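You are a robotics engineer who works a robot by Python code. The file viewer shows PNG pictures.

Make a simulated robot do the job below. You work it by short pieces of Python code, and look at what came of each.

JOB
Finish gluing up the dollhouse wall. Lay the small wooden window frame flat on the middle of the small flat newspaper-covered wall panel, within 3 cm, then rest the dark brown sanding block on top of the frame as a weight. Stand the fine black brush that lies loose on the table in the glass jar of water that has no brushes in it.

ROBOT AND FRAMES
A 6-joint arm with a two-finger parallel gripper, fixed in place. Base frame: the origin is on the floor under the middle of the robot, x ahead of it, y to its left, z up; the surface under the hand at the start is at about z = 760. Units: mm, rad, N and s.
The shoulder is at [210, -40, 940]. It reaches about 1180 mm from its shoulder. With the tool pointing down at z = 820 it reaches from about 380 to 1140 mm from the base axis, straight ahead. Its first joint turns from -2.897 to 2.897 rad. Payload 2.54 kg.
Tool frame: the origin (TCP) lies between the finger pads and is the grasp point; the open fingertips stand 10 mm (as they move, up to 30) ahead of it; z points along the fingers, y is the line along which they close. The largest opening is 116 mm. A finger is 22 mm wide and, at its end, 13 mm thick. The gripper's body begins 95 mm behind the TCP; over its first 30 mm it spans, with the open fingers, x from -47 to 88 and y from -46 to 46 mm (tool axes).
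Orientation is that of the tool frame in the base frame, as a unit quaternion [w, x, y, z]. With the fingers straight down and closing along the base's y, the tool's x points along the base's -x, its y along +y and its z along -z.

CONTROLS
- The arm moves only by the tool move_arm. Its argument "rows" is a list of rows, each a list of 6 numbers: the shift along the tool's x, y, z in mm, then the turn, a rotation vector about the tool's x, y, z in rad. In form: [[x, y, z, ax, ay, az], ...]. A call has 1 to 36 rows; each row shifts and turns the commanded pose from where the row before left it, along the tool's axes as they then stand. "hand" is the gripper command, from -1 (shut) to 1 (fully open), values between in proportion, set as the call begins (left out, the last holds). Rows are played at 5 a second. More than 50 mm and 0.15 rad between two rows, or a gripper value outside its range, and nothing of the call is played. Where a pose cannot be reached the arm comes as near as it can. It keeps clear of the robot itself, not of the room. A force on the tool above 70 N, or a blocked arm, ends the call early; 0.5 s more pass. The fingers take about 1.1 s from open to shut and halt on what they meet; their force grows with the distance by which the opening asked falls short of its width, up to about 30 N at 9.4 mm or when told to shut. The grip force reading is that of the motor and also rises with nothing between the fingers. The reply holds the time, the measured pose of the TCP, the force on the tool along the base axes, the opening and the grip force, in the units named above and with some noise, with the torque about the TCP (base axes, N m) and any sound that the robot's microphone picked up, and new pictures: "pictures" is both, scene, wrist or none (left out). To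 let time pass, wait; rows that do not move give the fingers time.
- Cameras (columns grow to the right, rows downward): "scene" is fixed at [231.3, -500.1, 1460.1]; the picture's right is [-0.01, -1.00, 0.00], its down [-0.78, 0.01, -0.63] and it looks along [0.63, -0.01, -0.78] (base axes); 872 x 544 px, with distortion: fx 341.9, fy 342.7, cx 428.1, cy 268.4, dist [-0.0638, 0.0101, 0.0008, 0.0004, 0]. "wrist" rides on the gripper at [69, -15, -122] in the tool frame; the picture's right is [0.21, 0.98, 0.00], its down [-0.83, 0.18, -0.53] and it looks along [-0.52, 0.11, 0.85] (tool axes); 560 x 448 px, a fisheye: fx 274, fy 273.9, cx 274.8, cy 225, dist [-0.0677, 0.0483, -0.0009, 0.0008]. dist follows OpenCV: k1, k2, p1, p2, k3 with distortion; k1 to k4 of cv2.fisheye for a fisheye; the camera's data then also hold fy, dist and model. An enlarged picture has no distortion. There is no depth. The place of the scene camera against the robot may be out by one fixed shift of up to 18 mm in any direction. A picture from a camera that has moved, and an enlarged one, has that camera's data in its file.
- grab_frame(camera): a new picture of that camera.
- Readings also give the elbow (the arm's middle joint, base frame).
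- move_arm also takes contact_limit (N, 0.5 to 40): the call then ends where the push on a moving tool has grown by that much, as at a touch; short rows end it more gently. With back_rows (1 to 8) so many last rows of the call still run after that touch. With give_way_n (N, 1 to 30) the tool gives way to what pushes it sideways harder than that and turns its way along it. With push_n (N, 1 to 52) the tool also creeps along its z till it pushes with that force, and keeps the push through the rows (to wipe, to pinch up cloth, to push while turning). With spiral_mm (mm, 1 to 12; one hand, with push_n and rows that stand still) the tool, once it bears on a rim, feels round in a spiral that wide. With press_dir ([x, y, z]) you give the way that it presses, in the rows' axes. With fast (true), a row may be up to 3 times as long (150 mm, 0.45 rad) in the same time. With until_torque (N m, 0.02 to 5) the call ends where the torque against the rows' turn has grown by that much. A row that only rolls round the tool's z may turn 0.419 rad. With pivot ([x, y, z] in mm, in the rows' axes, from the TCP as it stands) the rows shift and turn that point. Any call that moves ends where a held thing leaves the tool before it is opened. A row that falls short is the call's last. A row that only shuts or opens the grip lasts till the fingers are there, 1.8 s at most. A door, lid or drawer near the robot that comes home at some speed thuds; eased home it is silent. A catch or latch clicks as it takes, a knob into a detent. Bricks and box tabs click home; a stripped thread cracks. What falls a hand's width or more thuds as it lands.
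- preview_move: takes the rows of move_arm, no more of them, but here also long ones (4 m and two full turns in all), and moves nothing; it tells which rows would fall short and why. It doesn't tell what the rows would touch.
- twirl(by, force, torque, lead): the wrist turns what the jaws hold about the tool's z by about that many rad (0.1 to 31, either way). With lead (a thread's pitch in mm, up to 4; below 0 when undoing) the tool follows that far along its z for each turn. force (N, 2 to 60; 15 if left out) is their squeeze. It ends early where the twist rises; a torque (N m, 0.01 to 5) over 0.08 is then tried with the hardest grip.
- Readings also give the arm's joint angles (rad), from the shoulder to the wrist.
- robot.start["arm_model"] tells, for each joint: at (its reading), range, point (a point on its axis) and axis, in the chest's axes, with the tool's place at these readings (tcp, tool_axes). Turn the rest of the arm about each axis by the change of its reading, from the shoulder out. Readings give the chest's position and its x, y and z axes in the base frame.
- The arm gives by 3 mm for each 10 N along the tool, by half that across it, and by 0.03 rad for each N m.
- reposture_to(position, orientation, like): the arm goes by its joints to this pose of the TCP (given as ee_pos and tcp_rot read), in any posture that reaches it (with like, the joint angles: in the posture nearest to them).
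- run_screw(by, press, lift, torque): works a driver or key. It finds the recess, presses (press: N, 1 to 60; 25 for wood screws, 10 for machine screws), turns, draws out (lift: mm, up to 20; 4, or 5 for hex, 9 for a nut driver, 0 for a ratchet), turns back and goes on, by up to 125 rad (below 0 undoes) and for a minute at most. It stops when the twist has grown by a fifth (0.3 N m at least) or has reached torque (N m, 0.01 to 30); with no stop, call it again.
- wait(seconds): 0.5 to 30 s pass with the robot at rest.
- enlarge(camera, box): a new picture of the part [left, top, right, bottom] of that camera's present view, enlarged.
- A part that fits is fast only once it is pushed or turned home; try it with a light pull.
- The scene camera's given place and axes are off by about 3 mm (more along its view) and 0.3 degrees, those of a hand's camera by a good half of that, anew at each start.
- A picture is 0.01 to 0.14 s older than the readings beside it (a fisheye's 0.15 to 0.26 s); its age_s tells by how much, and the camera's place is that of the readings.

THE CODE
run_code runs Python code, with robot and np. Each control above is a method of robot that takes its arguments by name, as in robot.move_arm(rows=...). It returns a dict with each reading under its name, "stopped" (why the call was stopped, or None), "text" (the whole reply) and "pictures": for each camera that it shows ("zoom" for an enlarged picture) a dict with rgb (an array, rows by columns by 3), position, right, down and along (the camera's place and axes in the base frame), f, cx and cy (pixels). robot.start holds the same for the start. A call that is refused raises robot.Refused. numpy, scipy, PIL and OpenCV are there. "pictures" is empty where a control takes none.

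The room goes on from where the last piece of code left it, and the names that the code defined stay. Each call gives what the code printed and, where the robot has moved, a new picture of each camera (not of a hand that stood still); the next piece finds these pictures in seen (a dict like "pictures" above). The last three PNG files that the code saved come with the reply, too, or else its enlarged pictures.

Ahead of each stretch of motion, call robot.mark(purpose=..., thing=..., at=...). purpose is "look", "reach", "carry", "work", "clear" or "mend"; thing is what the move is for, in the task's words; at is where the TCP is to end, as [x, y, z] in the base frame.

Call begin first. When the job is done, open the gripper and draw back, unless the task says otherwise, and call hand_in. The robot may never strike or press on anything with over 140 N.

Request:
begin()

```text
The code runs in /workdir/runs/start0.
time_s: 0.0
ee_pos: [458.9, -102.3, 1156.0]
tcp_rot: [0.0, 0.001, 1.0, -0.001]
force: [-0.2, 0.6, -1.3]
ft_torque: [0.02, -0.03, 0.02]
finger_gap: 116.2
grasp_force: 0.0
joint angles: [0.248, -0.545, 0.0, 1.363, 0.0, 1.571, -0.248]
elbow: [-12.9, 17.6, 1321.1]
chest position: [210.8, -0.3, 939.1]
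chest axes: [[1.0, 0.0, -0.0004], [0.0, 1.0, 0.0002], [0.0004, -0.0002, 1.0]]
at 0 s; pictures: scene, wrist
```

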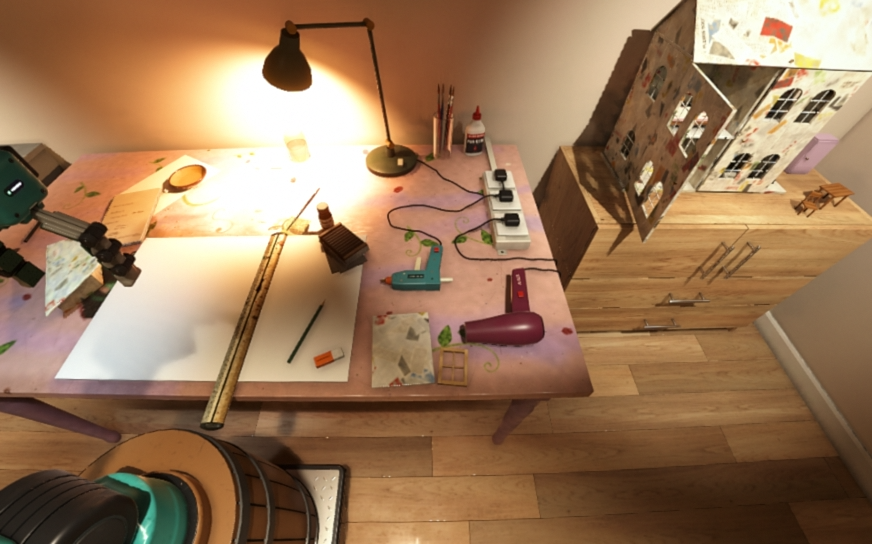

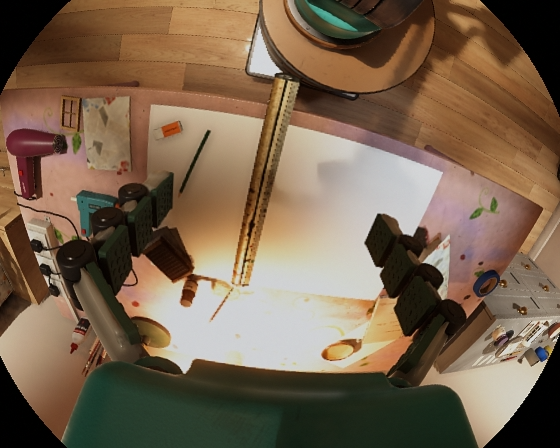

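```python
from PIL import Image
import cv2
print(robot.start.keys())
print(robot.start['arm_model'])
for k,v in robot.start['pictures'].items():
    print(k,{a:b for a,b in v.items() if a!='rgb'})
Z={}
def zoom(cam,box,name):
    r=robot.enlarge(camera=cam,box=box)
    p=r['pictures']['zoom']
    Z[name]=p
    Image.fromarray(p['rgb']).save(name+'.png')
    print(name,p['rgb'].shape,{a:b for a,b in p.items() if a!='rgb'})
    return p
zoom('scene',[350,295,500,400],'z_frame')
zoom('scene',[260,175,400,285],'z_block')
zoom('scene',[240,80,500,220],'z_jars')
```

```text
dict_keys(['stopped', 'text', 'time_s', 'ee_pos', 'tcp_rot', 'force', 'ft_torque', 'finger_gap', 'grasp_force', 'joint angles', 'elbow', 'chest position', 'chest axes', 'pictures', 'arm_model'])
{'at': [0.24853, -0.54524, 0.0, 1.36345, 0.00017, 1.57062, -0.24853], 'range': [[-2.86234, 2.86234], [-0.90757, 1.46608], [0.0, 0.0], [0.48869, 2.9147], [-2.86234, 2.86234], [-2.00713, 2.00713], [-3.00197, 3.00197]], 'point': [[-0.3, -39.8, -159.2], [-0.4, -39.8, 0.8], [-67.6, -22.7, 115.0], [-224.4, 17.1, 381.3], [150.1, -77.9, 462.8], [247.0, -102.5, 462.8], [247.0, -102.5, 397.8]], 'axis': [[0.0004, -0.0002, -1.0], [0.0, 0.0, 0.0], [0.0, 0.0, 0.0], [0.0, 0.0, 0.0], [0.9693, -0.246, 0.0005], [0.246, 0.9693, 0.0001], [0.0007, -0.0001, -1.0]], 'slides': [False, False, False, False, False, False, False], 'tcp': [247.1, -102.5, 217.8], 'tool_axes': [[-1.0, 0.0, -0.0007], [0.0, 1.0, -0.0001], [0.0007, -0.0001, -1.0]]}
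scene {'position': array([ 231.3, -500.1, 1460.1]), 'right': array([-0.014 , -0.9999,  0.    ]), 'down': array([-0.7795,  0.0109, -0.6263]), 'along': array([ 0.6263, -0.0088, -0.7796]), 'f': 341.9, 'cx': 428.1, 'cy': 268.4, 'fy': 342.7, 'dist': array([-0.0638,  0.0101,  0.0008,  0.0004,  0.    ]), 'model': 'radial', 'age_s': 0.046}
wrist {'position': array([ 387.6, -119.7, 1278.7]), 'right': array([-2.143e-01,  9.768e-01,  3.000e-04]), 'down': array([0.8257, 0.181 , 0.5344]), 'along': array([ 0.522 ,  0.1148, -0.8452]), 'f': 274.0, 'cx': 274.8, 'cy': 225.0, 'fy': 273.9, 'dist': array([-0.0677,  0.0483, -0.0009,  0.0008]), 'model': 'fisheye', 'age_s': 0.21}
z_frame (545, 872, 3) {'position': array([ 231.3, -500.1, 1460.1]), 'right': array([-0.014 , -0.9999,  0.    ]), 'down': array([-0.7795,  0.0109, -0.6263]), 'along': array([ 0.6263, -0.0088, -0.7796]), 'f': 1753.9, 'cx': 452.3, 'cy': -136.4, 'age_s': 0.046}
z_block (545, 872, 3) {'position': array([ 231.3, -500.1, 1460.1]), 'right': array([-0.014 , -0.9999,  0.    ]), 'down': array([-0.7795,  0.0109, -0.6263]), 'along': array([ 0.6263, -0.0088, -0.7796]), 'f': 1663.9, 'cx': 922.2, 'cy': 463.6, 'age_s': 0.046}
z_jars (545, 872, 3) {'position': array([ 231.3, -500.1, 1460.1]), 'right': array([-0.014 , -0.9999,  0.    ]), 'down': array([-0.7795,  0.0109, -0.6263]), 'along': array([ 0.6263, -0.0088, -0.7796]), 'f': 1106.8, 'cx': 633.9, 'cy': 667.8, 'age_s': 0.046}
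at 0 s; pictures: z_frame.png, z_block.png, z_jars.png
```

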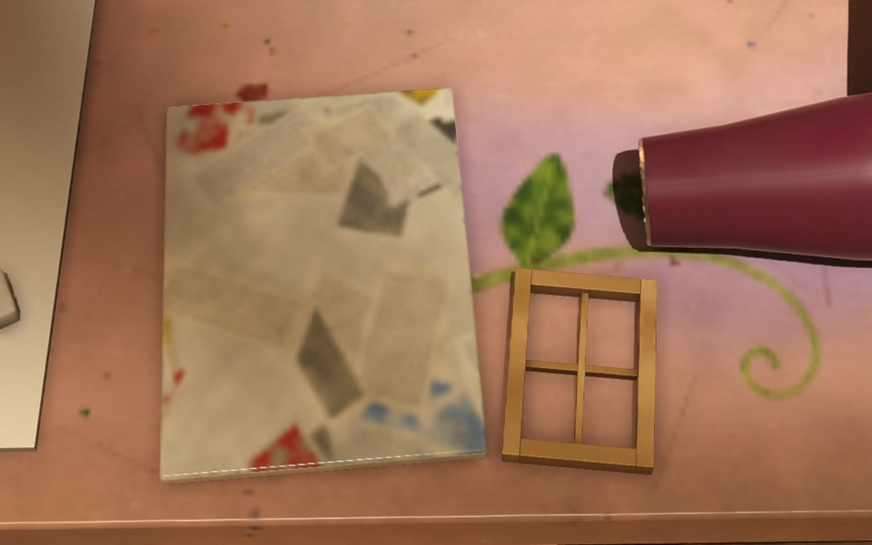

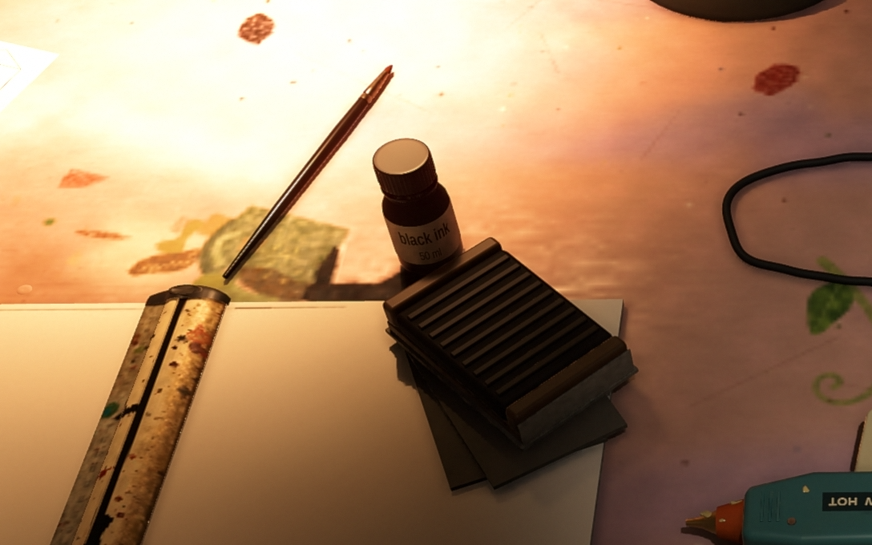

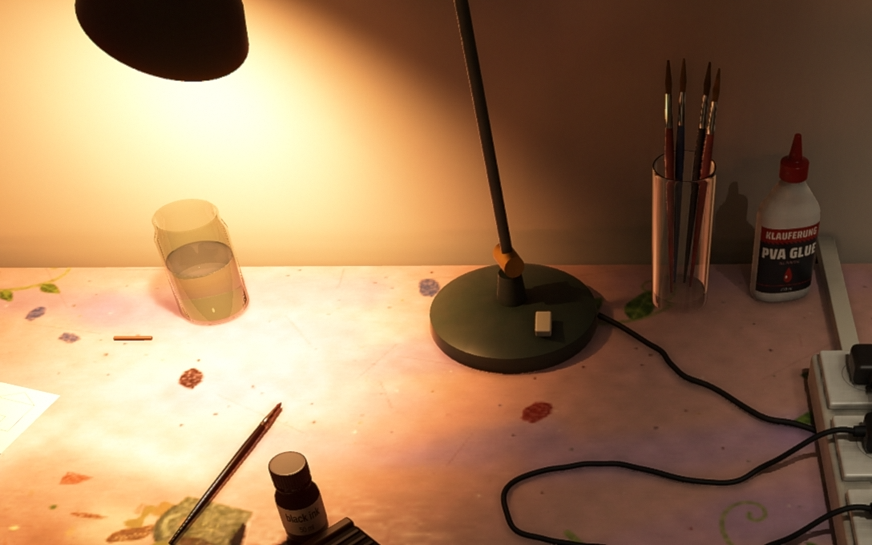

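```python
zoom('wrist',[45,80,150,185],'w_frame')
zoom('wrist',[125,210,255,335],'w_block')
zoom('scene',[230,0,440,190],'z_lamp')
```

```text
w_frame (560, 560, 3) {'position': array([ 387.6, -119.7, 1278.7]), 'right': array([-2.143e-01,  9.768e-01,  3.000e-04]), 'down': array([0.8257, 0.181 , 0.5344]), 'along': array([ 0.522 ,  0.1148, -0.8452]), 'f': 661.0, 'cx': 891.2, 'cy': 614.2, 'age_s': 0.21}
w_block (560, 560, 3) {'position': array([ 387.6, -119.7, 1278.7]), 'right': array([-2.143e-01,  9.768e-01,  3.000e-04]), 'down': array([0.8257, 0.181 , 0.5344]), 'along': array([ 0.522 ,  0.1148, -0.8452]), 'f': 938.1, 'cx': 627.8, 'cy': 78.5, 'age_s': 0.21}
z_lamp (545, 872, 3) {'position': array([ 231.3, -500.1, 1460.1]), 'right': array([-0.014 , -0.9999,  0.    ]), 'down': array([-0.7795,  0.0109, -0.6263]), 'along': array([ 0.6263, -0.0088, -0.7796]), 'f': 903.4, 'cx': 697.9, 'cy': 752.5, 'age_s': 0.046}
at 0 s; pictures: w_frame.png, w_block.png, z_lamp.png
```

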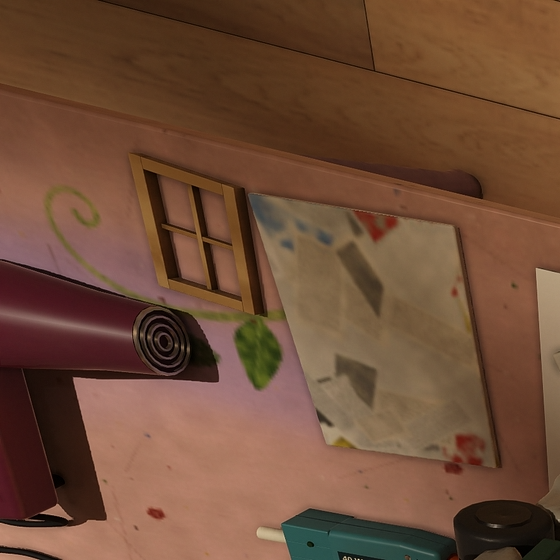

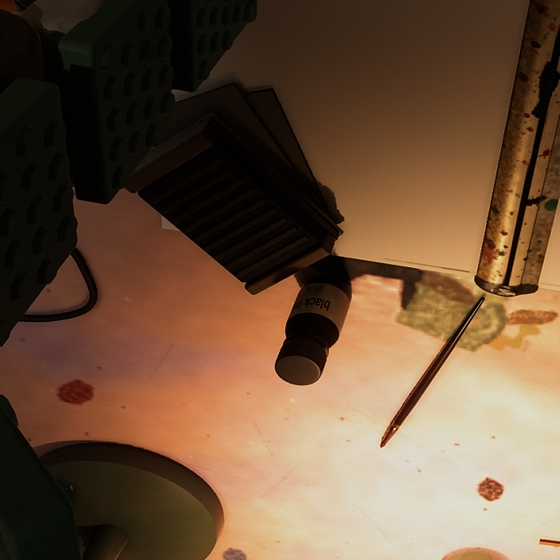

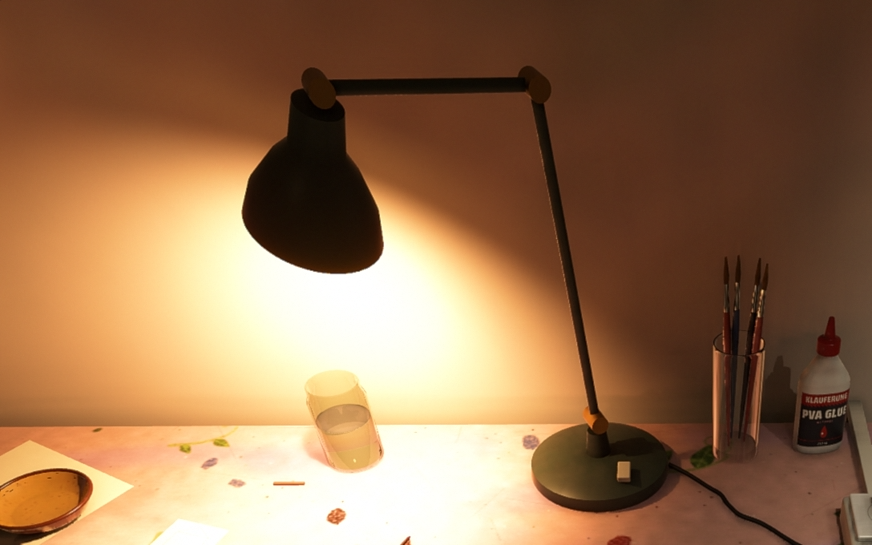

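```python
np.set_printoptions(precision=1,suppress=True)
def ray(p,u,v):
    if 'model' in p and p.get('dist') is not None:
        K=np.array([[p['f'],0,p['cx']],[0,p['fy'],p['cy']],[0,0,1.]])
        pt=np.array([[[u,v]]],float)
        if p['model']=='fisheye': x,y=cv2.fisheye.undistortPoints(pt,K,np.array(p['dist'],float))[0,0]
        else: x,y=cv2.undistortPoints(pt,K,np.array(p['dist'],float))[0,0]
    else:
        x=(u-p['cx'])/p['f'];y=(v-p['cy'])/p['f']
    d=x*np.array(p['right'])+y*np.array(p['down'])+np.array(p['along'])
    return np.array(p['position'],float),d/np.linalg.norm(d)
def onz(p,u,v,z,off=0):
    o,d=ray(p,u,v);o=o+off; return o+d*(z-o[2])/d[2]
def tri(rs):
    A=np.zeros((3,3));b=np.zeros(3)
    for o,d in rs:
        M=np.eye(3)-np.outer(d,d);A+=M;b+=M@o
    X=np.linalg.solve(A,b)
    return X,[ (np.eye(3)-np.outer(d,d))@(X-o) for o,d in rs]
pairs={'panel near-right':('z_frame',(485,451),'w_frame',(249,193)),
'panel near-left':('z_frame',(161,474),'w_frame',(455,225)),
'panel far-left':('z_frame',(168,107),'w_frame',(497,467)),
'panel far-right':('z_frame',(451,88),'w_frame',(326,446)),
'frame nr':('z_frame',(653,467),'w_frame',(128,153)),
'frame nl':('z_frame',(502,454),'w_frame',(233,186)),
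'frame fl':('z_frame',(516,268),'w_frame',(254,315)),
'frame fr':('z_frame',(657,280),'w_frame',(160,287)),
'brush tip':('z_block',(391,66),'w_block',(381,446)),
'brush end':('z_block',(225,277),'w_block',(483,297)),
'spot':('z_block',(256,28),'w_block',(490,489)),
'spot2':('z_block',(776,78),'w_block',(75,391)),
'inkcap':('z_block',(401,156),'w_block',(297,370)),
}
for k,(a,pa,b,pb) in pairs.items():
    X,res=tri([ray(Z[a],*pa),ray(Z[b],*pb)])
    print(k,X,res[0],onz(Z[a],*pa,760),onz(Z[b],*pb,760))
def bright(name,g=0.5,out=None):
    im=(255*(Z[name]['rgb']/255.)**g).astype(np.uint8)
    Image.fromarray(im).save((out or name)+'.png')
zoom('scene',[305,210,385,280],'z_block2');bright('z_block2')
zoom('wrist',[135,220,205,290],'w_block2');bright('w_block2')
zoom('scene',[265,120,335,175],'z_jar2')
```

```text
panel near-right [ 475.8 -515.4  786.8] [-3.4  0.9 -1.3] [ 489.6 -516.9  760. ] [ 476.8 -535.   760. ]
panel near-left [ 467.1 -390.6  788.5] [-4.3  1.3 -1.4] [ 482.1 -387.1  760. ] [ 466.9 -404.2  760. ]
panel far-left [ 629.5 -379.8  788.3] [-3.9  0.6 -2.2] [ 651.8 -375.   760. ] [ 638.2 -393.   760. ]
panel far-right [ 639.1 -504.9  787.8] [-2.9  0.4 -1.8] [ 660.1 -505.5  760. ] [ 649.3 -524.8  760. ]
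frame nr [ 468.5 -579.9  788.5] [-3.   0.7 -1.2] [ 482.1 -584.2  760. ] [ 469.9 -604.7  760. ]
frame nl [ 473.5 -521.8  789.6] [-3.4  0.9 -1.3] [ 488.3 -523.8  760. ] [ 474.9 -544.1  760. ]
frame fl [ 550.9 -530.3  789.8] [-3.2  0.6 -1.6] [ 569.3 -532.4  760. ] [ 556.9 -553.2  760. ]
frame fr [ 546.  -588.3  787.9] [-3.   0.6 -1.5] [ 562.8 -592.8  760. ] [ 551.3 -612.8  760. ]
brush tip [1093.8 -174.6  787.8] [-3.4 -0.7 -4.7] [1139.3 -158.   760. ] [1123.2 -177.8  760. ]
brush end [ 904.6 -115.3  788.2] [-4.  -0.2 -4.2] [941.5 -96.5 760. ] [ 925.5 -115.2  760. ]
spot [1138.5  -77.6  784.3] [-3.4 -0.9 -5.2] [1182.   -58.1  760. ] [1163.7  -76.8  760. ]
spot2 [1084.  -419.6  782.9] [-3.7 -0.6 -4.8] [1123.1 -415.7  760. ] [1105.3 -431.   760. ]
inkcap [ 926.3 -227.9  857.3] [-3.5 -0.4 -4.3] [1048.4 -181.2  760. ] [1039.9 -252.1  760. ]
z_block2 (545, 872, 3) {'position': array([ 231.3, -500.1, 1460.1]), 'right': array([-0., -1.,  0.]), 'down': array([-0.8,  0. , -0.6]), 'along': array([ 0.6, -0. , -0.8]), 'f': 2642.3, 'cx': 1083.2, 'cy': 455.2, 'age_s': 0.046}
w_block2 (560, 560, 3) {'position': array([ 387.6, -119.7, 1278.7]), 'right': array([-0.2,  1. ,  0. ]), 'down': array([0.8, 0.2, 0.5]), 'along': array([ 0.5,  0.1, -0.8]), 'f': 1733.1, 'cx': 1012.7, 'cy': 61.7, 'age_s': 0.21}
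z_jar2 (545, 872, 3) {'position': array([ 231.3, -500.1, 1460.1]), 'right': array([-0., -1.,  0.]), 'down': array([-0.8,  0. , -0.6]), 'along': array([ 0.6, -0. , -0.8]), 'f': 3207.3, 'cx': 1663.8, 'cy': 1428.4, 'age_s': 0.046}
at 0 s; pictures: z_block2.png, w_block2.png, z_jar2.png
```

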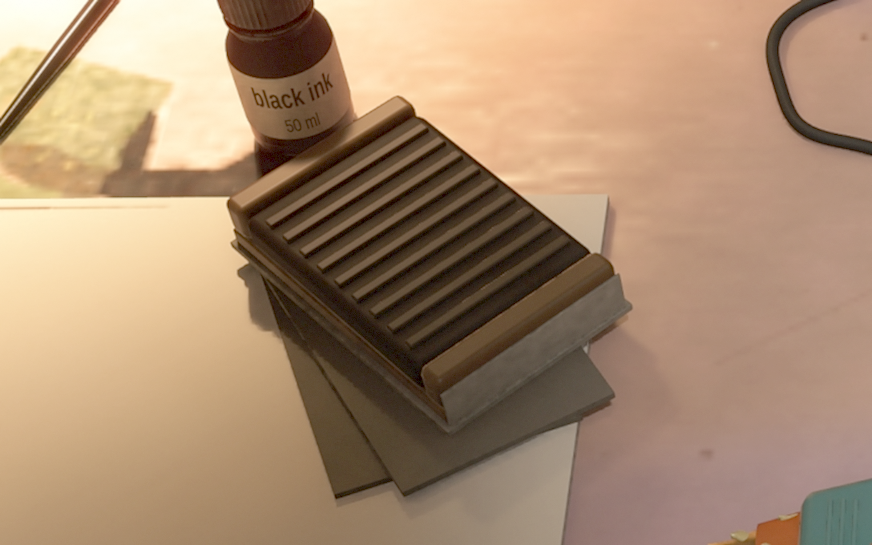

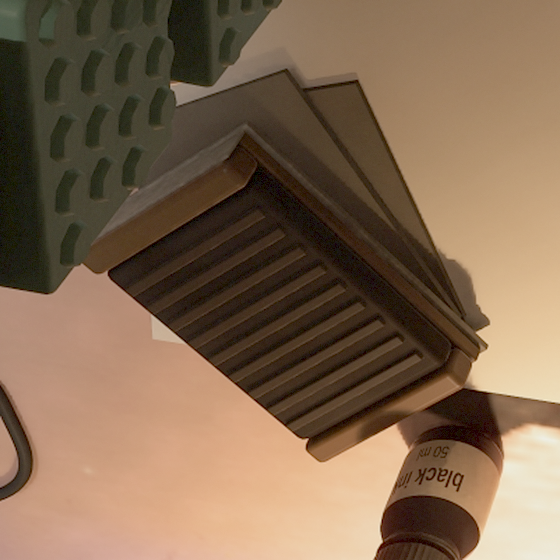

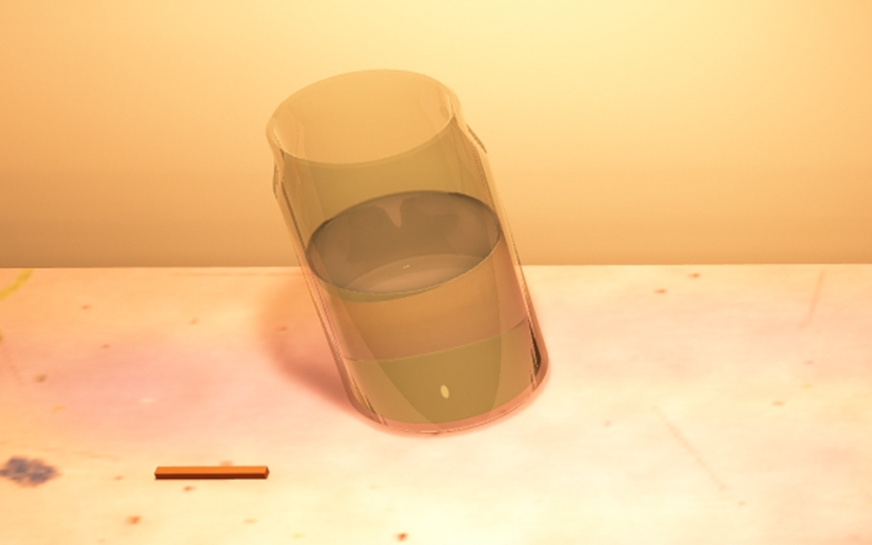

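```python
np.set_printoptions(precision=3,suppress=True)
zoom('scene',[0,130,200,320],'z_grip');bright('z_grip',0.6)
zoom('wrist',[340,190,500,400],'w_fR');bright('w_fR',0.6)
zoom('wrist',[40,160,200,380],'w_fL');bright('w_fL',0.6)
```

```text
z_grip (545, 872, 3) {'position': array([ 231.3, -500.1, 1460.1]), 'right': array([-0.014, -1.   ,  0.   ]), 'down': array([-0.779,  0.011, -0.626]), 'along': array([ 0.626, -0.009, -0.78 ]), 'f': 894.7, 'cx': 1300.3, 'cy': 399.1, 'age_s': 0.046}
w_fR (560, 560, 3) {'position': array([ 387.6, -119.7, 1278.7]), 'right': array([-0.214,  0.977,  0.   ]), 'down': array([0.826, 0.181, 0.534]), 'along': array([ 0.522,  0.115, -0.845]), 'f': 443.2, 'cx': -84.5, 'cy': 77.8, 'age_s': 0.21}
w_fL (560, 560, 3) {'position': array([ 387.6, -119.7, 1278.7]), 'right': array([-0.214,  0.977,  0.   ]), 'down': array([0.826, 0.181, 0.534]), 'along': array([ 0.522,  0.115, -0.845]), 'f': 433.7, 'cx': 652.6, 'cy': 148.8, 'age_s': 0.21}
at 0 s; pictures: z_grip.png, w_fR.png, w_fL.png
```

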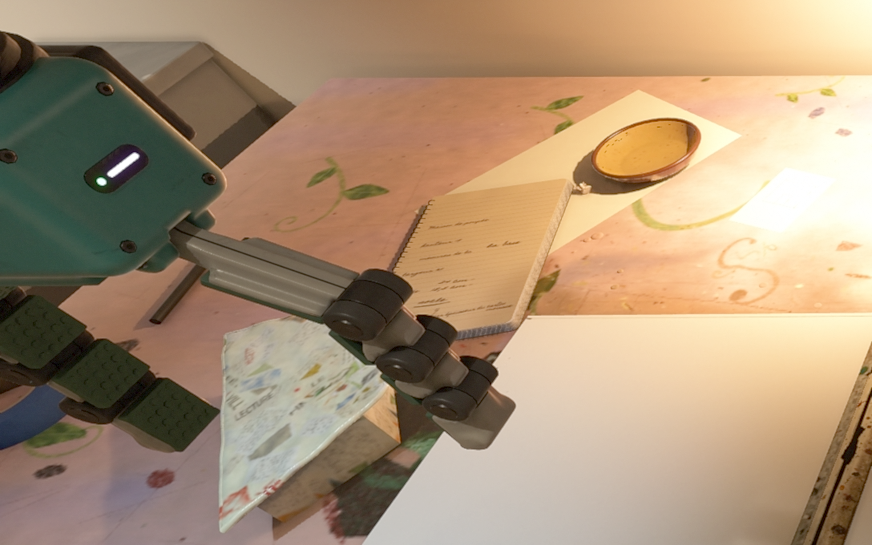

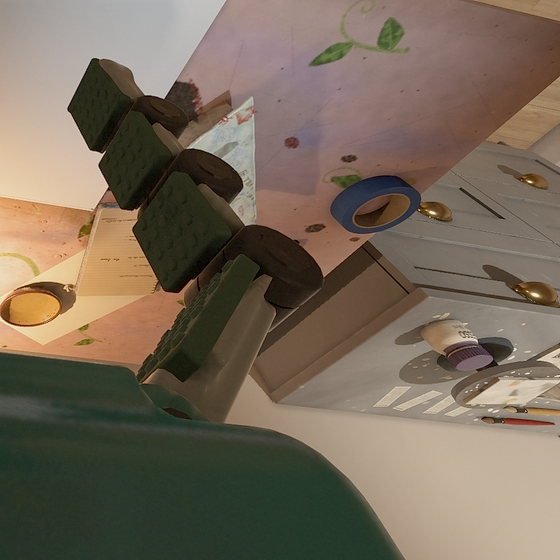

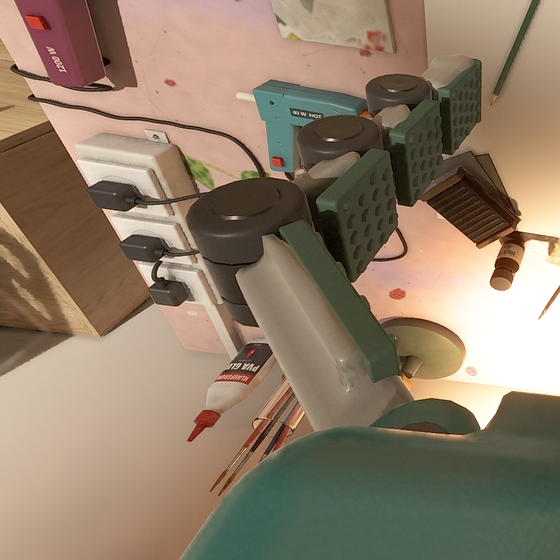

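```python
from scipy.spatial.transform import Rotation as Rot, Slerp
from scipy.optimize import least_squares
np.set_printoptions(precision=1,suppress=True)
def q2R(q): return Rot.from_quat([q[1],q[2],q[3],q[0]]).as_matrix()
def R2q(R):
    q=Rot.from_matrix(R).as_quat(); return [q[3],q[0],q[1],q[2]]
def proj(p,X,off=0):
    X=np.array(X,float)-np.array(p['position'])-off
    c=np.array([X@p['right'],X@p['down'],X@p['along']])
    if p.get('dist') is not None:
        K=np.array([[p['f'],0,p['cx']],[0,p['fy'],p['cy']],[0,0,1.]])
        if p['model']=='fisheye': return cv2.fisheye.projectPoints(c.reshape(1,1,3),np.zeros(3),np.zeros(3),K,np.array(p['dist'],float))[0][0,0]
        return cv2.projectPoints(c.reshape(1,1,3),np.zeros(3),np.zeros(3),K,np.array(p['dist'],float))[0][0,0]
    return np.array([p['cx']+p['f']*c[0]/c[2],p['cy']+p['f']*c[1]/c[2]])
P0=np.array(robot.start['ee_pos']);R0=q2R(robot.start['tcp_rot'])
print(P0,robot.start['tcp_rot'],R0.T@(Z['w_fR']['position']-P0))
for sx in(-11,11):
    for sy in (-58,58):
        X=P0+R0@np.array([sx,sy,10]); print(sx,sy,proj(Z['z_grip'],X),proj(Z['w_fR' if sy>0 else 'w_fL'],X))
# wrist: tip corners on plane y=+58
for uv in [(92,58),(66,108),(89,148),(127,111),(98,166),(120,207),(172,171),(132,228),(163,290)]:
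    o,d=ray(Z['w_fR'],*uv);o=R0.T@(o-P0);d=R0.T@d
    print(uv,o+d*(58-o[1])/d[1],o+d*(60-o[1])/d[1])
for uv in [(481,61),(477,118),(448,155),(437,101),(442,162),(407,206),(387,151),(397,225),(355,283)]:
    o,d=ray(Z['w_fL'],*uv);o=R0.T@(o-P0);d=R0.T@d
    print(uv,o+d*(-58-o[1])/d[1],o+d*(-60-o[1])/d[1])
zoom('scene',[0,235,70,300],'z_grip2');bright('z_grip2',0.6)
zoom('scene',[85,230,155,295],'z_grip3');bright('z_grip3',0.6)
```

```text
[ 458.9 -102.3 1156. ] [0.0, 0.001, 1.0, -0.001] [  71.3  -17.8 -122.7]
-11 -58 [515.6 432.2] [487.1 118.9]
-11 58 [248.4 435. ] [ 66.7 106.8]
11 -58 [487.6 474. ] [488.3  59.7]
11 58 [210.6 477.1] [91.9 56.2]
(92, 58) [10.6 58.   9.4] [ 9.  60.  12.8]
(66, 108) [-11.6  58.   10. ] [-13.8  60.   13.5]
(89, 148) [-10.2  58.  -13.8] [-12.3  60.  -10.9]
(127, 111) [ 10.3  58.  -20.6] [  8.7  60.  -17.9]
(98, 166) [-10.1  58.  -22.1] [-12.3  60.  -19.4]
(120, 207) [ -9.6  58.  -38.7] [-11.7  60.  -36.5]
(172, 171) [ 11.3  58.  -45.8] [  9.7  60.  -43.8]
(132, 228) [ -9.1  58.  -46.1] [-11.2  60.  -44.1]
(163, 290) [ -9.2  58.  -63.3] [-11.3  60.  -61.7]
(481, 61) [ 13.3 -58.    2.9] [ 10.4 -60.    9.2]
(477, 118) [ -4.9 -58.   -0.4] [ -8.7 -60.    5.7]
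(448, 155) [ -3.8 -58.  -23.6] [ -7.5 -60.  -18.7]
(437, 101) [ 15.5 -58.  -28.8] [ 12.7 -60.  -24.2]
(442, 162) [ -3.4 -58.  -27.6] [ -7.1 -60.  -22.9]
(407, 206) [ -2.3 -58.  -46.8] [ -6.  -60.  -43.1]
(387, 151) [ 16.  -58.  -51.9] [ 13.3 -60.  -48.4]
(397, 225) [ -3.7 -58.  -51.6] [ -7.4 -60.  -48.1]
(355, 283) [ -3.7 -58.  -67.5] [ -7.5 -60.  -64.7]
z_grip2 (545, 872, 3) {'position': array([ 231.3, -500.1, 1460.1]), 'right': array([-0., -1.,  0.]), 'down': array([-0.8,  0. , -0.6]), 'along': array([ 0.6, -0. , -0.8]), 'f': 2628.7, 'cx': 3710.1, 'cy': 284.3, 'age_s': 0.046}
z_grip3 (545, 872, 3) {'position': array([ 231.3, -500.1, 1460.1]), 'right': array([-0., -1.,  0.]), 'down': array([-0.8,  0. , -0.6]), 'along': array([ 0.6, -0. , -0.8]), 'f': 2694.7, 'cx': 2998.9, 'cy': 324.6, 'age_s': 0.046}
at 0 s; pictures: z_grip2.png, z_grip3.png
```

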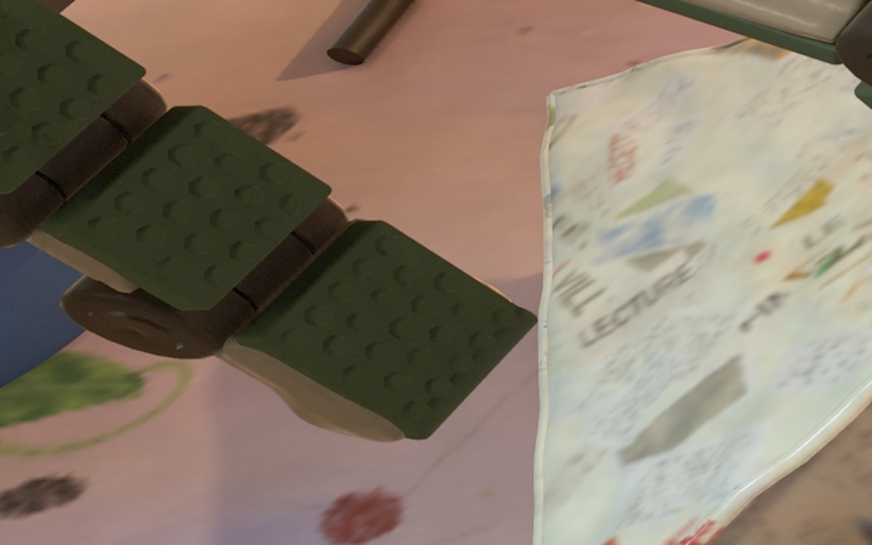

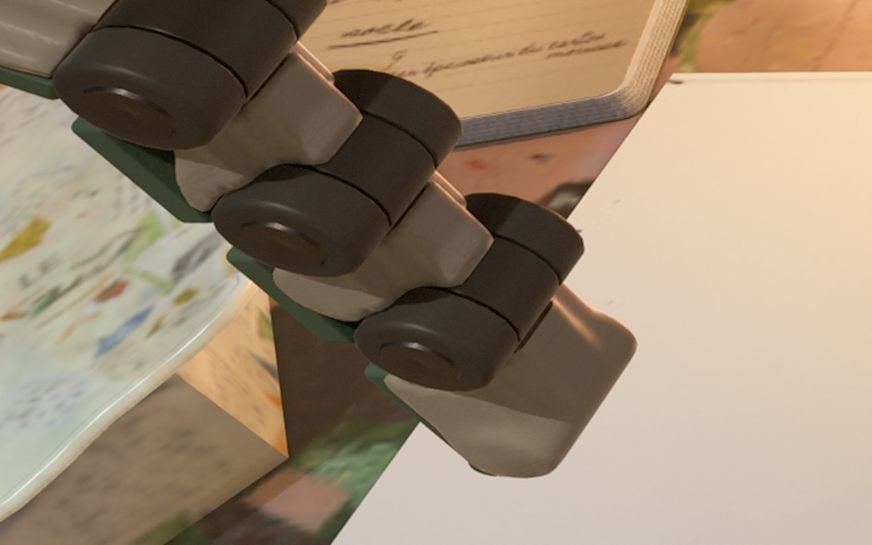

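```python
tips=[((-11,58,10),(538,320)),((11,58,10),(421,441))]
def res(s):
    r=[]
    for t,uv in tips:
        o,d=ray(Z['z_grip2'],*uv);X=P0+R0@np.array(t)
        r+=list(2*(np.eye(3)-np.outer(d,d))@(X-o-s))
    for k,(a,pa,b,pb) in pairs.items():
        o,d=ray(Z[a],*pa)
        X,rs=tri([(o+s,d),ray(Z[b],*pb)]);r+=list(rs[0])
    return r
sol=least_squares(res,np.zeros(3));S=sol.x;print(S,np.linalg.norm(S),np.abs(sol.fun).max())
def sray(p,u,v):
    o,d=ray(p,u,v);return o+S,d
for k,(a,pa,b,pb) in pairs.items():
    X,rs=tri([sray(Z[a],*pa),ray(Z[b],*pb)]);print(k,X,rs[0])
more={'nozzle':('z_frame',(645,193),'w_frame',(162,340)),
'blk top near-left':('z_block2',(424,368),'w_block2',(256,175)),
'blk top far-left':('z_block2',(229,198),'w_block2',(466,385)),
'blk top far-right':('z_block2',(400,96),'w_block2',(321,462)),
'blk bot near-left':('z_block2',(448,432),'w_block2',(246,124)),
'blk bot far-left':('z_block2',(231,245),'w_block2',(487,347)),
'sheet1':('z_block2',(405,494),'w_block2',(288,70)),
'sheet2':('z_block2',(335,496),'w_block2',(358,81)),
'paper corner':('z_block2',(609,195),'w_block2',(153,340)),
}
for k,(a,pa,b,pb) in more.items():
    X,rs=tri([sray(Z[a],*pa),ray(Z[b],*pb)]);print(k,X,rs[0])
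```

```text
[-6.8 -9.1 -8.5] 14.188450162879755 1.4745861488357783
panel near-right [ 475.  -525.5  772. ] [-0.2  0.1 -0.1]
panel near-left [ 466.7 -399.   770.9] [-1.5  0.4 -0.5]
panel far-left [ 633.4 -387.5  770.4] [-0.2  0.  -0.1]
panel far-right [ 641.9 -514.6  772.3] [ 0.9 -0.1  0.6]
frame nr [ 467.2 -590.5  775. ] [ 0.3 -0.1  0.1]
frame nl [ 472.6 -532.   775. ] [-0.2  0.1 -0.1]
frame fl [ 551.6 -540.5  775. ] [ 0.3 -0.1  0.2]
frame fr [ 546.2 -599.1  774. ] [ 0.6 -0.1  0.3]
brush tip [1107.4 -176.6  771. ] [0.1 0.  0.1]
brush end [ 917.5 -115.3  768.1] [-0.2 -0.  -0.2]
spot [1153.2  -77.4  767.3] [-0.2 -0.  -0.2]
spot2 [1095.7 -426.7  767.3] [-0.2 -0.  -0.2]
inkcap [ 936.8 -231.3  841.6] [0.1 0.  0.2]
nozzle [ 577.9 -595.3  789.4] [ 0.3 -0.   0.2]
blk top near-left [ 792.4 -300.5  791.4] [-1.3  0.1 -1.1]
blk top far-left [ 869.6 -223.1  795.5] [-0.1 -0.  -0.1]
blk top far-right [ 918.9 -275.1  797.3] [0.5 0.  0.5]
blk bot near-left [ 778.6 -307.8  778.3] [ 0.3 -0.   0.3]
blk bot far-left [ 865.4 -220.   777.4] [0.4 0.  0.4]
sheet1 [ 757.3 -295.6  772.2] [ 0.1 -0.   0.1]
sheet2 [ 758.1 -272.3  770.6] [ 0.1 -0.   0.1]
paper corner [ 896.5 -347.9  769.3] [0.7 0.  0.7]
at 0 s; pictures: none, as the robot has not moved
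```

```python
RD=np.array([[-1,0,0],[0,1,0],[0,0,-1.]])
def Ryaw(deg): return Rot.from_euler('z',deg,degrees=True).as_matrix()@RD
state={'P':P0.copy(),'R':R0.copy(),'r':robot.start}
def poses_to_rows(poses,P=None,R=None):
    P=state['P'] if P is None else P;R=state['R'] if R is None else R
    rows=[]
    for p,r in poses:
        rows.append([float(x) for x in list(R.T@(p-P))+list(Rot.from_matrix(R.T@r).as_rotvec())]);P,R=p,r
    return rows
def plan(wps,vmax=42,wmax=0.13,blend=40,P=None,R=None,ramp=2.5):
    # wps: list of (pos,R); corners rounded; eased ends
    P=state['P'] if P is None else P;R=state['R'] if R is None else R
    ps=[np.array(P,float)]+[np.array(w[0],float) for w in wps];Rs=[R]+[w[1] for w in wps]
    t=[0]
    for i in range(1,len(ps)):
        t.append(t[-1]+max(np.linalg.norm(ps[i]-ps[i-1])/vmax,Rot.from_matrix(Rs[i-1].T@Rs[i]).magnitude()/wmax,1e-3))
    t=np.array(t);T=t[-1];sl=Slerp(t,Rot.from_matrix(Rs));ps=np.array(ps)
    def lin(u): return np.array([np.interp(u,t,ps[:,k]) for k in range(3)]),sl(min(max(u,0),T))
    def at(u):
        for i in range(1,len(t)-1):
            b=min(blend/vmax,(t[i]-t[i-1])/2,(t[i+1]-t[i])/2)
            if abs(u-t[i])<b:
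                s=(u-t[i]+b)/(2*b);pa,ra=lin(t[i]-b);pm,rm=lin(t[i]);pb,rb=lin(t[i]+b)
                f=lambda x,y,s:x*Rot.from_rotvec(s*(x.inv()*y).as_rotvec())
                return (1-s)**2*pa+2*s*(1-s)*pm+s*s*pb,f(f(ra,rm,s),f(rm,rb,s),s).as_matrix()
        p,r=lin(u);return p,r.as_matrix()
    n=1
    while True:
        k=np.arange(n)+0.5;v=np.minimum(1,np.minimum(k,n-k)/ramp+0.1)
        if v.sum()>=T:break
        n+=1
    us=np.cumsum(v)/v.sum()*T
    return [at(u) for u in us]
def report(r):
    print('stopped',r['stopped'],'t',r['time_s'],'pos',np.array(r['ee_pos']),'F',np.array(r['force']),'gap',r['finger_gap'],'gf',r['grasp_force'],'q',list(np.round(r['joint angles'],3)))
    for l in r['text'].split('\n'):
        if 'sound' in l.lower() or 'heard' in l.lower(): print(l)
def play(poses,still=0,**kw):
    rows=poses_to_rows(poses)+[[0.]*6]*still
    r=robot.move_arm(rows=rows,**kw);state['r']=r
    if r['stopped'] is None:
        if poses: state['P'],state['R']=poses[-1][0].copy(),poses[-1][1].copy()
    else: state['P'],state['R']=np.array(r['ee_pos']),q2R(r['tcp_rot'])
    report(r)
    print('cmd-meas',state['P']-np.array(r['ee_pos']),np.round(np.degrees(Rot.from_matrix(state['R']@q2R(r['tcp_rot']).T).as_rotvec()),2))
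    return r
tgt=np.array([509,-560,865.])
ps=plan([(tgt,Ryaw(84))])
print(len(ps));print(robot.preview_move(rows=poses_to_rows(ps))['text'])
robot.mark(purpose='reach',thing='small wooden window frame',at=[509,-560,785])
r=play(ps,hand=0.72)
print(r['text'])
```

```text
15
every row is in reach
stopped None t 4.2 pos [ 508.9 -560.6  865.4] F [0.  0.4 0. ] gap 100.0 gf 0.1 q [np.float64(1.049), np.float64(0.419), np.float64(0.0), np.float64(2.204), np.float64(0.0), np.float64(1.576), np.float64(-2.52)]
cmd-meas [ 0.1  0.6 -0.4] [-0.4 -0.2 -0.3]
time_s: 4.2
ee_pos: [508.9, -560.6, 865.4]
tcp_rot: [0.001, -0.671, 0.741, 0.004]
force: [0.0, 0.4, 0.0]
ft_torque: [0.04, 0.0, 0.02]
finger_gap: 100.0
grasp_force: 0.1
joint angles: [1.049, 0.419, 0.0, 2.204, 0.0, 1.576, -2.52]
elbow: [299.2, -198.2, 1347.2]
joints allow a turn about the tool's z of: [5.411, -0.349]
chest position: [210.5, -1.2, 938.2]
chest axes: [[1.0, 0.0, -0.0007], [0.0, 1.0, 0.0016], [0.0007, -0.0016, 1.0]]
at 4 s; pictures: scene, wrist
```

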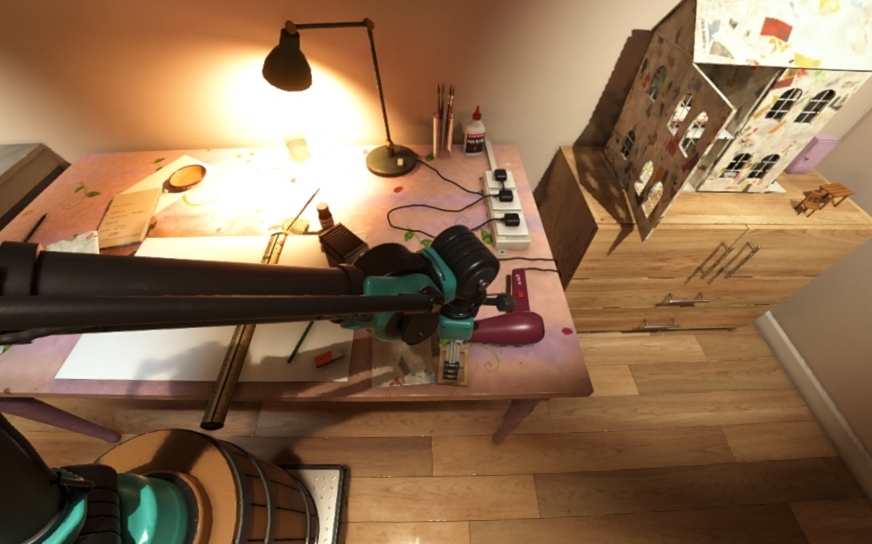

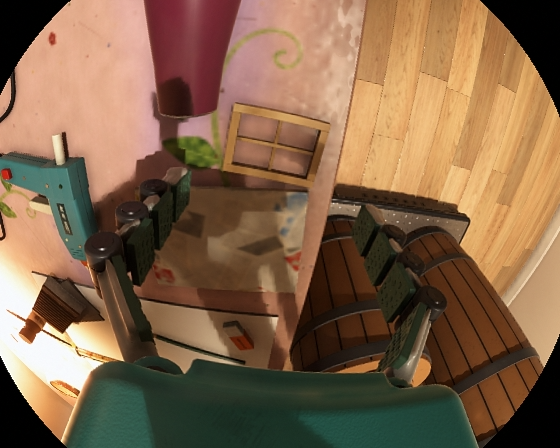

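```python
W1=seen['wrist']
zoom('wrist',[205,85,345,205],'w1_frame');bright('w1_frame',0.8)
zoom('wrist',[335,190,425,280],'w1_fR');bright('w1_fR',0.6)
zoom('wrist',[135,80,245,230],'w1_fL');bright('w1_fL',0.6)
```

```text
w1_frame (560, 560, 3) {'position': array([ 516.9, -632.5,  987.3]), 'right': array([-1. , -0.1,  0. ]), 'down': array([-0.1,  0.8,  0.5]), 'along': array([-0.1,  0.5, -0.8]), 'f': 952.7, 'cx': 279.1, 'cy': 594.6, 'age_s': 0.194}
w1_fR (560, 560, 3) {'position': array([ 516.9, -632.5,  987.3]), 'right': array([-1. , -0.1,  0. ]), 'down': array([-0.1,  0.8,  0.5]), 'along': array([-0.1,  0.5, -0.8]), 'f': 1364.1, 'cx': -305.9, 'cy': 221.2, 'age_s': 0.194}
w1_fL (560, 560, 3) {'position': array([ 516.9, -632.5,  987.3]), 'right': array([-1. , -0.1,  0. ]), 'down': array([-0.1,  0.8,  0.5]), 'along': array([-0.1,  0.5, -0.8]), 'f': 806.8, 'cx': 585.9, 'cy': 543.4, 'age_s': 0.194}
at 4 s; pictures: w1_frame.png, w1_fR.png, w1_fL.png
```

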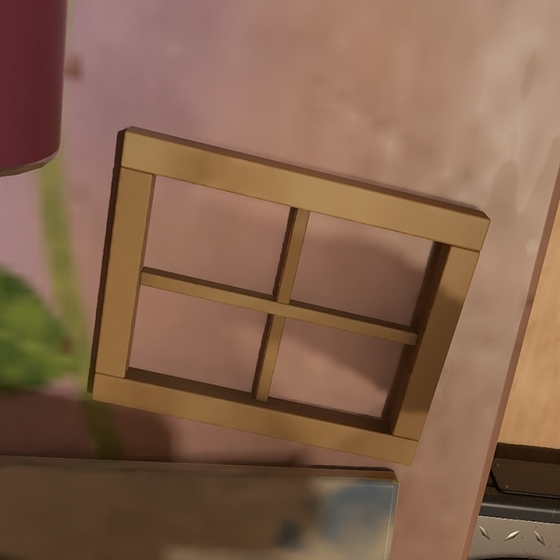

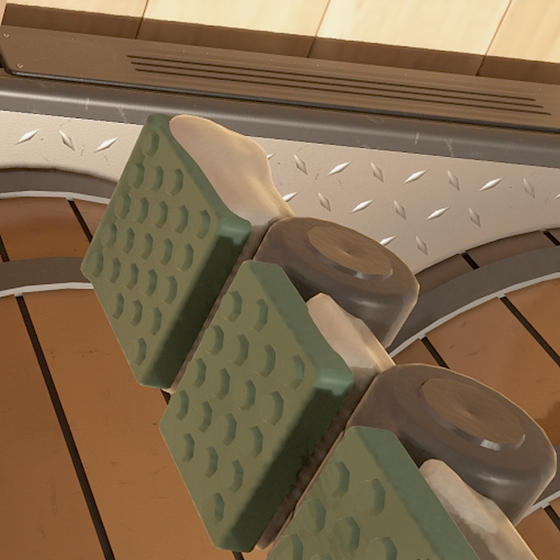

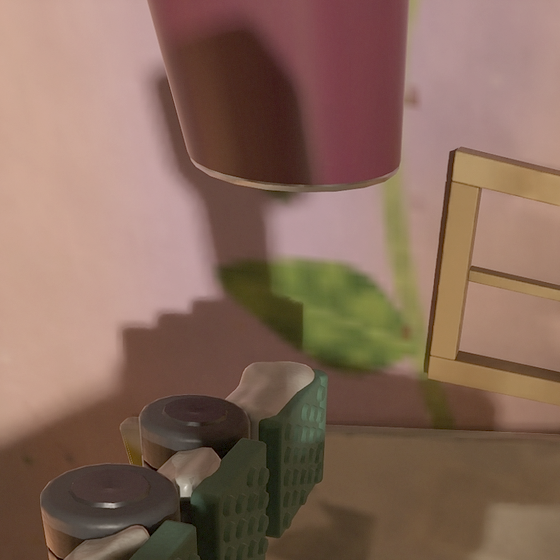

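```python
def toolray(p,u,v,r=None):
    r=r or state['r'];P=np.array(r['ee_pos']);R=q2R(r['tcp_rot'])
    o,d=ray(p,u,v);return R.T@(o-P),R.T@d
for uv in [(150,113),(80,272)]:
    o,d=toolray(Z['w1_fR'],*uv);print(o,o+d*(50-o[1])/d[1])
for uv in [(327,372),(323,480)]:
    o,d=toolray(Z['w1_fL'],*uv);print(o+d*(-50-o[1])/d[1],o+d*(-52.5-o[1])/d[1])
c1={'frame nr':(490,219),'frame nl':(411,464),'frame fl':(92,399),'frame fr':(126,131),'panel near-right':(398,478)}
for k,uv in c1.items():
    a,pa,b,pb=pairs[k]
    X,rs=tri([ray(Z['w1_frame'],*uv),ray(Z[b],*pb)])
    X2,rs2=tri([ray(Z['w1_frame'],*uv),sray(Z[a],*pa)])
    print(k,X,rs[0],X2,rs2[0])
# small red spots on the table
for (ua,ub) in [((675,262),(72,67))]:
    print(tri([sray(Z['z_frame'],*ua),ray(Z['w1_frame'],*ub)]))
print(tri([sray(Z['z_frame'],556,154),ray(Z['w1_fL'],217,266)]),tri([ray(Z['w_frame'],260,390),ray(Z['w1_fL'],217,266)]))
# frame thickness
print('fl bottom',tri([ray(Z['w_frame'],265,315),ray(Z['w1_frame'],87,391)]))
for uv in [(191,160),(290,191),(400,168)]: print(onz(Z['w1_fL'],*uv,790),onz(Z['w1_fL'],*uv,812))
```

```text
[  69.9  -14.5 -122.5] [11.8 50.  12.6]
[  69.9  -14.5 -122.5] [-9.9 50.  12.3]
[  8.6 -50.   19.9] [  4.3 -52.5  29.9]
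[-14.9 -50.   21.1] [-20.9 -52.5  31.2]
frame nr [ 467.3 -595.4  770.5] [ 0.9  0.3 -0.2] [ 467.5 -593.3  770.3] [1.1 2.3 0.1]
frame nl [ 472.7 -536.4  769.7] [ 0.5  0.2 -0. ] [ 473.4 -534.1  768.8] [1.5 1.9 0.5]
frame fl [ 552.3 -544.5  770.4] [1.1 0.1 0.2] [ 553.4 -541.8  766.6] [1.5 1.1 0.7]
frame fr [ 546.6 -603.4  769.9] [1.5 0.3 0.2] [ 546.7 -601.5  767.8] [1.4 1.8 0.4]
panel near-right [ 474.9 -530.5  766. ] [ 0.9  0.3 -0.1] [ 475.6 -527.9  765.3] [1.9 2.2 0.6]
(array([ 559.6, -611.2,  758. ]), [array([-1.3, -1.8, -0.4]), array([1.3, 1.8, 0.4])])
(array([ 616.5, -562.3,  750.3]), [array([-1.7, -0.7, -0.9]), array([1.7, 0.7, 0.9])]) (array([ 612.7, -565.3,  757.9]), [array([-1.2, -0. , -0.5]), array([1.2, 0. , 0.5])])
fl bottom (array([ 554. , -543.4,  762.5]), [array([-0.3, -0. , -0.1]), array([0.3, 0. , 0.1])])
[ 600.9 -597.6  790. ] [ 591.6 -601.5  812. ]
[ 579.6 -593.7  790. ] [ 572.6 -598.   812. ]
[ 554.8 -601.4  790. ] [ 550.6 -604.9  812. ]
at 4 s; pictures: none, as the robot has not moved
```

```python
def report(r):
    print('stopped',r['stopped'],'t',r['time_s'],'pos',np.array(r['ee_pos']),'F',np.array(r['force']),'T',r['ft_torque'],'gap',r['finger_gap'],'gf',r['grasp_force'],'q',[round(float(x),3) for x in r['joint angles']])
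    for l in r['text'].split('\n'):
        if not l.startswith(('time_s','ee_pos','tcp_rot','force:','ft_torque','finger_gap','grasp_force','joint angles','elbow','chest')): print(l)
robot.mark(purpose='reach',thing='small wooden window frame',at=[510,-565.5,787])
r=play(plan([([510,-565.5,825],Ryaw(84.2)),([510,-565.5,787],Ryaw(84.2))],vmax=20,blend=20),hand=0.6)
zoom('wrist',[170,140,380,290],'w2');bright('w2',0.7)
```

```text
stopped None t 5.7 pos [ 511.5 -563.4  786.3] F [-0.4  0.3  0. ] T [-0.02, 0.02, 0.0] gap 92.7 gf 0.0 q [1.051, 0.55, 0.0, 2.381, 0.0, 1.576, -2.522]
joints allow a turn about the tool's z of: [5.411, -0.349]
cmd-meas [-1.5 -2.1  0.7] [-0.4 -0.2 -0.1]
w2 (560, 560, 3) {'position': array([ 516.9, -638.1,  907.7]), 'right': array([-1. , -0.1,  0. ]), 'down': array([-0.1,  0.8,  0.5]), 'along': array([-0.1,  0.5, -0.8]), 'f': 659.5, 'cx': 279.2, 'cy': 308.0, 'age_s': 0.211}
at 6 s; pictures: scene, wrist, w2.png
```

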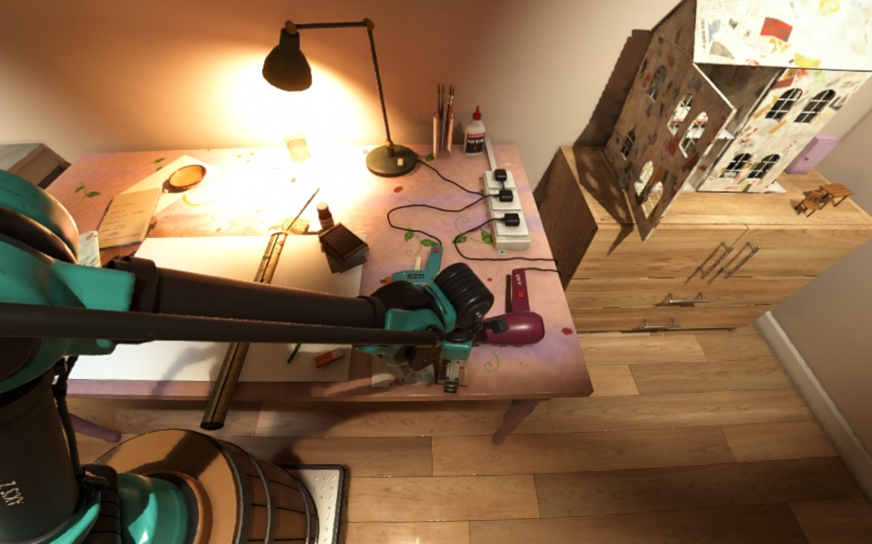

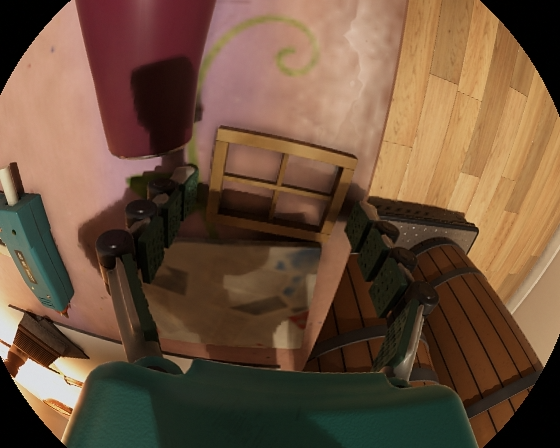

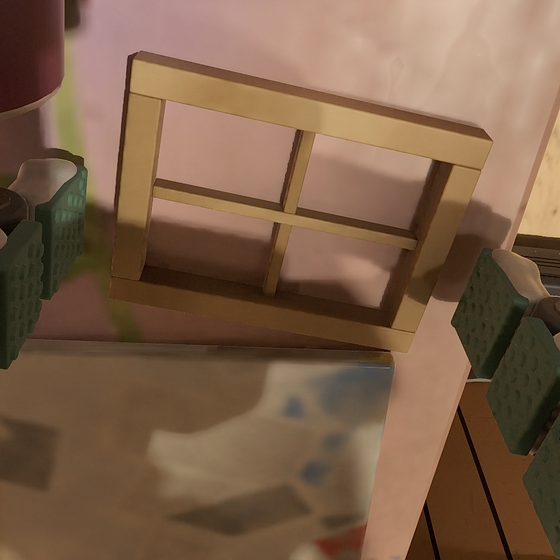

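```python
CT=np.array([69,-15,-122.])
RC=np.array([R0.T@robot.start['pictures']['wrist'][k] for k in ('right','down','along')]).T
print(np.round(RC,3).tolist())
Rm=q2R(state['r']['tcp_rot']);print(np.round(np.array([Rm.T@Z['w2'][k] for k in ('right','down','along')]).T,3).tolist())
def tray(p,u,v):
    o,d=ray(p,u,v);c=np.array([d@p['right'],d@p['down'],d@p['along']]);return CT,RC@c
def onax(r,ax,val): o,d=r;return o+d*(val-o[ax])/d[ax]
for uv in [(484,248),(451,320)]: print(onax(tray(Z['w2'],*uv),1,47))
for uv in [(86,168),(82,250)]: print(onax(tray(Z['w2'],*uv),1,-47))
for z in (14,17,20):
    c=[onax(tray(Z['w2'],*uv),2,z) for uv in [(493,141),(407,352),(111,297),(134,55)]]
    print(z,c,np.linalg.norm(c[0]-c[3]),np.linalg.norm(c[0]-c[1]))
for k,uv in zip(['frame nr','frame nl','frame fl','frame fr'],[(493,141),(407,352),(111,297),(134,55)]):
    a,pa,b,pb=pairs[k]
    print(k,tri([ray(Z['w2'],*uv),ray(Z[b],*pb)])[0],tri([ray(Z['w2'],*uv),ray(Z['w1_frame'],*c1[k])])[0])
zoom('wrist',[160,150,230,220],'w2L');bright('w2L',0.6)
zoom('wrist',[320,180,390,250],'w2R');bright('w2R',0.6)
```

```text
[[0.216, -0.825, -0.522], [0.976, 0.182, 0.118], [-0.002, -0.535, 0.845]]
[[0.212, -0.826, -0.522], [0.977, 0.18, 0.112], [0.001, -0.534, 0.845]]
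[10.8 47.  15. ]
[-10.4  47.   15.9]
[  5.7 -47.   26.2]
[-17.3 -47.   28. ]
14 [array([35.3, 38.9, 14. ]), array([-20.9,  38.6,  14. ]), array([-20.6, -36.4,  14. ]), array([ 36.3, -36.6,  14. ])] 75.51905968148684 56.2570578198689
17 [array([34.6, 40.1, 17. ]), array([-22.9,  39.8,  17. ]), array([-22.6, -36.9,  17. ]), array([ 35.6, -37.1,  17. ])] 77.18492129210787 57.498022330601295
20 [array([33.8, 41.2, 20. ]), array([-24.9,  41. ,  20. ]), array([-24.6, -37.4,  20. ]), array([ 34.8, -37.6,  20. ])] 78.85078290272891 58.738986841333684
frame nr [ 467.2 -596.9  769.3] [ 464.4 -595.2  764. ]
frame nl [ 472.4 -538.5  767.5] [ 469.  -531.9  758.4]
frame fl [ 551.4 -546.5  767.5] [ 553.3 -536.4  750.6]
frame fr [ 545.7 -605.4  767.6] [ 548.8 -598.9  736.2]
w2L (560, 560, 3) {'position': array([ 516.9, -638.1,  907.7]), 'right': array([-1. , -0.1,  0. ]), 'down': array([-0.1,  0.8,  0.5]), 'along': array([-0.1,  0.5, -0.8]), 'f': 1864.0, 'cx': 867.8, 'cy': 580.5, 'age_s': 0.211}
w2R (560, 560, 3) {'position': array([ 516.9, -638.1,  907.7]), 'right': array([-1. , -0.1,  0. ]), 'down': array([-0.1,  0.8,  0.5]), 'along': array([-0.1,  0.5, -0.8]), 'f': 1922.8, 'cx': -320.6, 'cy': 356.9, 'age_s': 0.211}
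at 6 s; pictures: w2L.png, w2R.png
```

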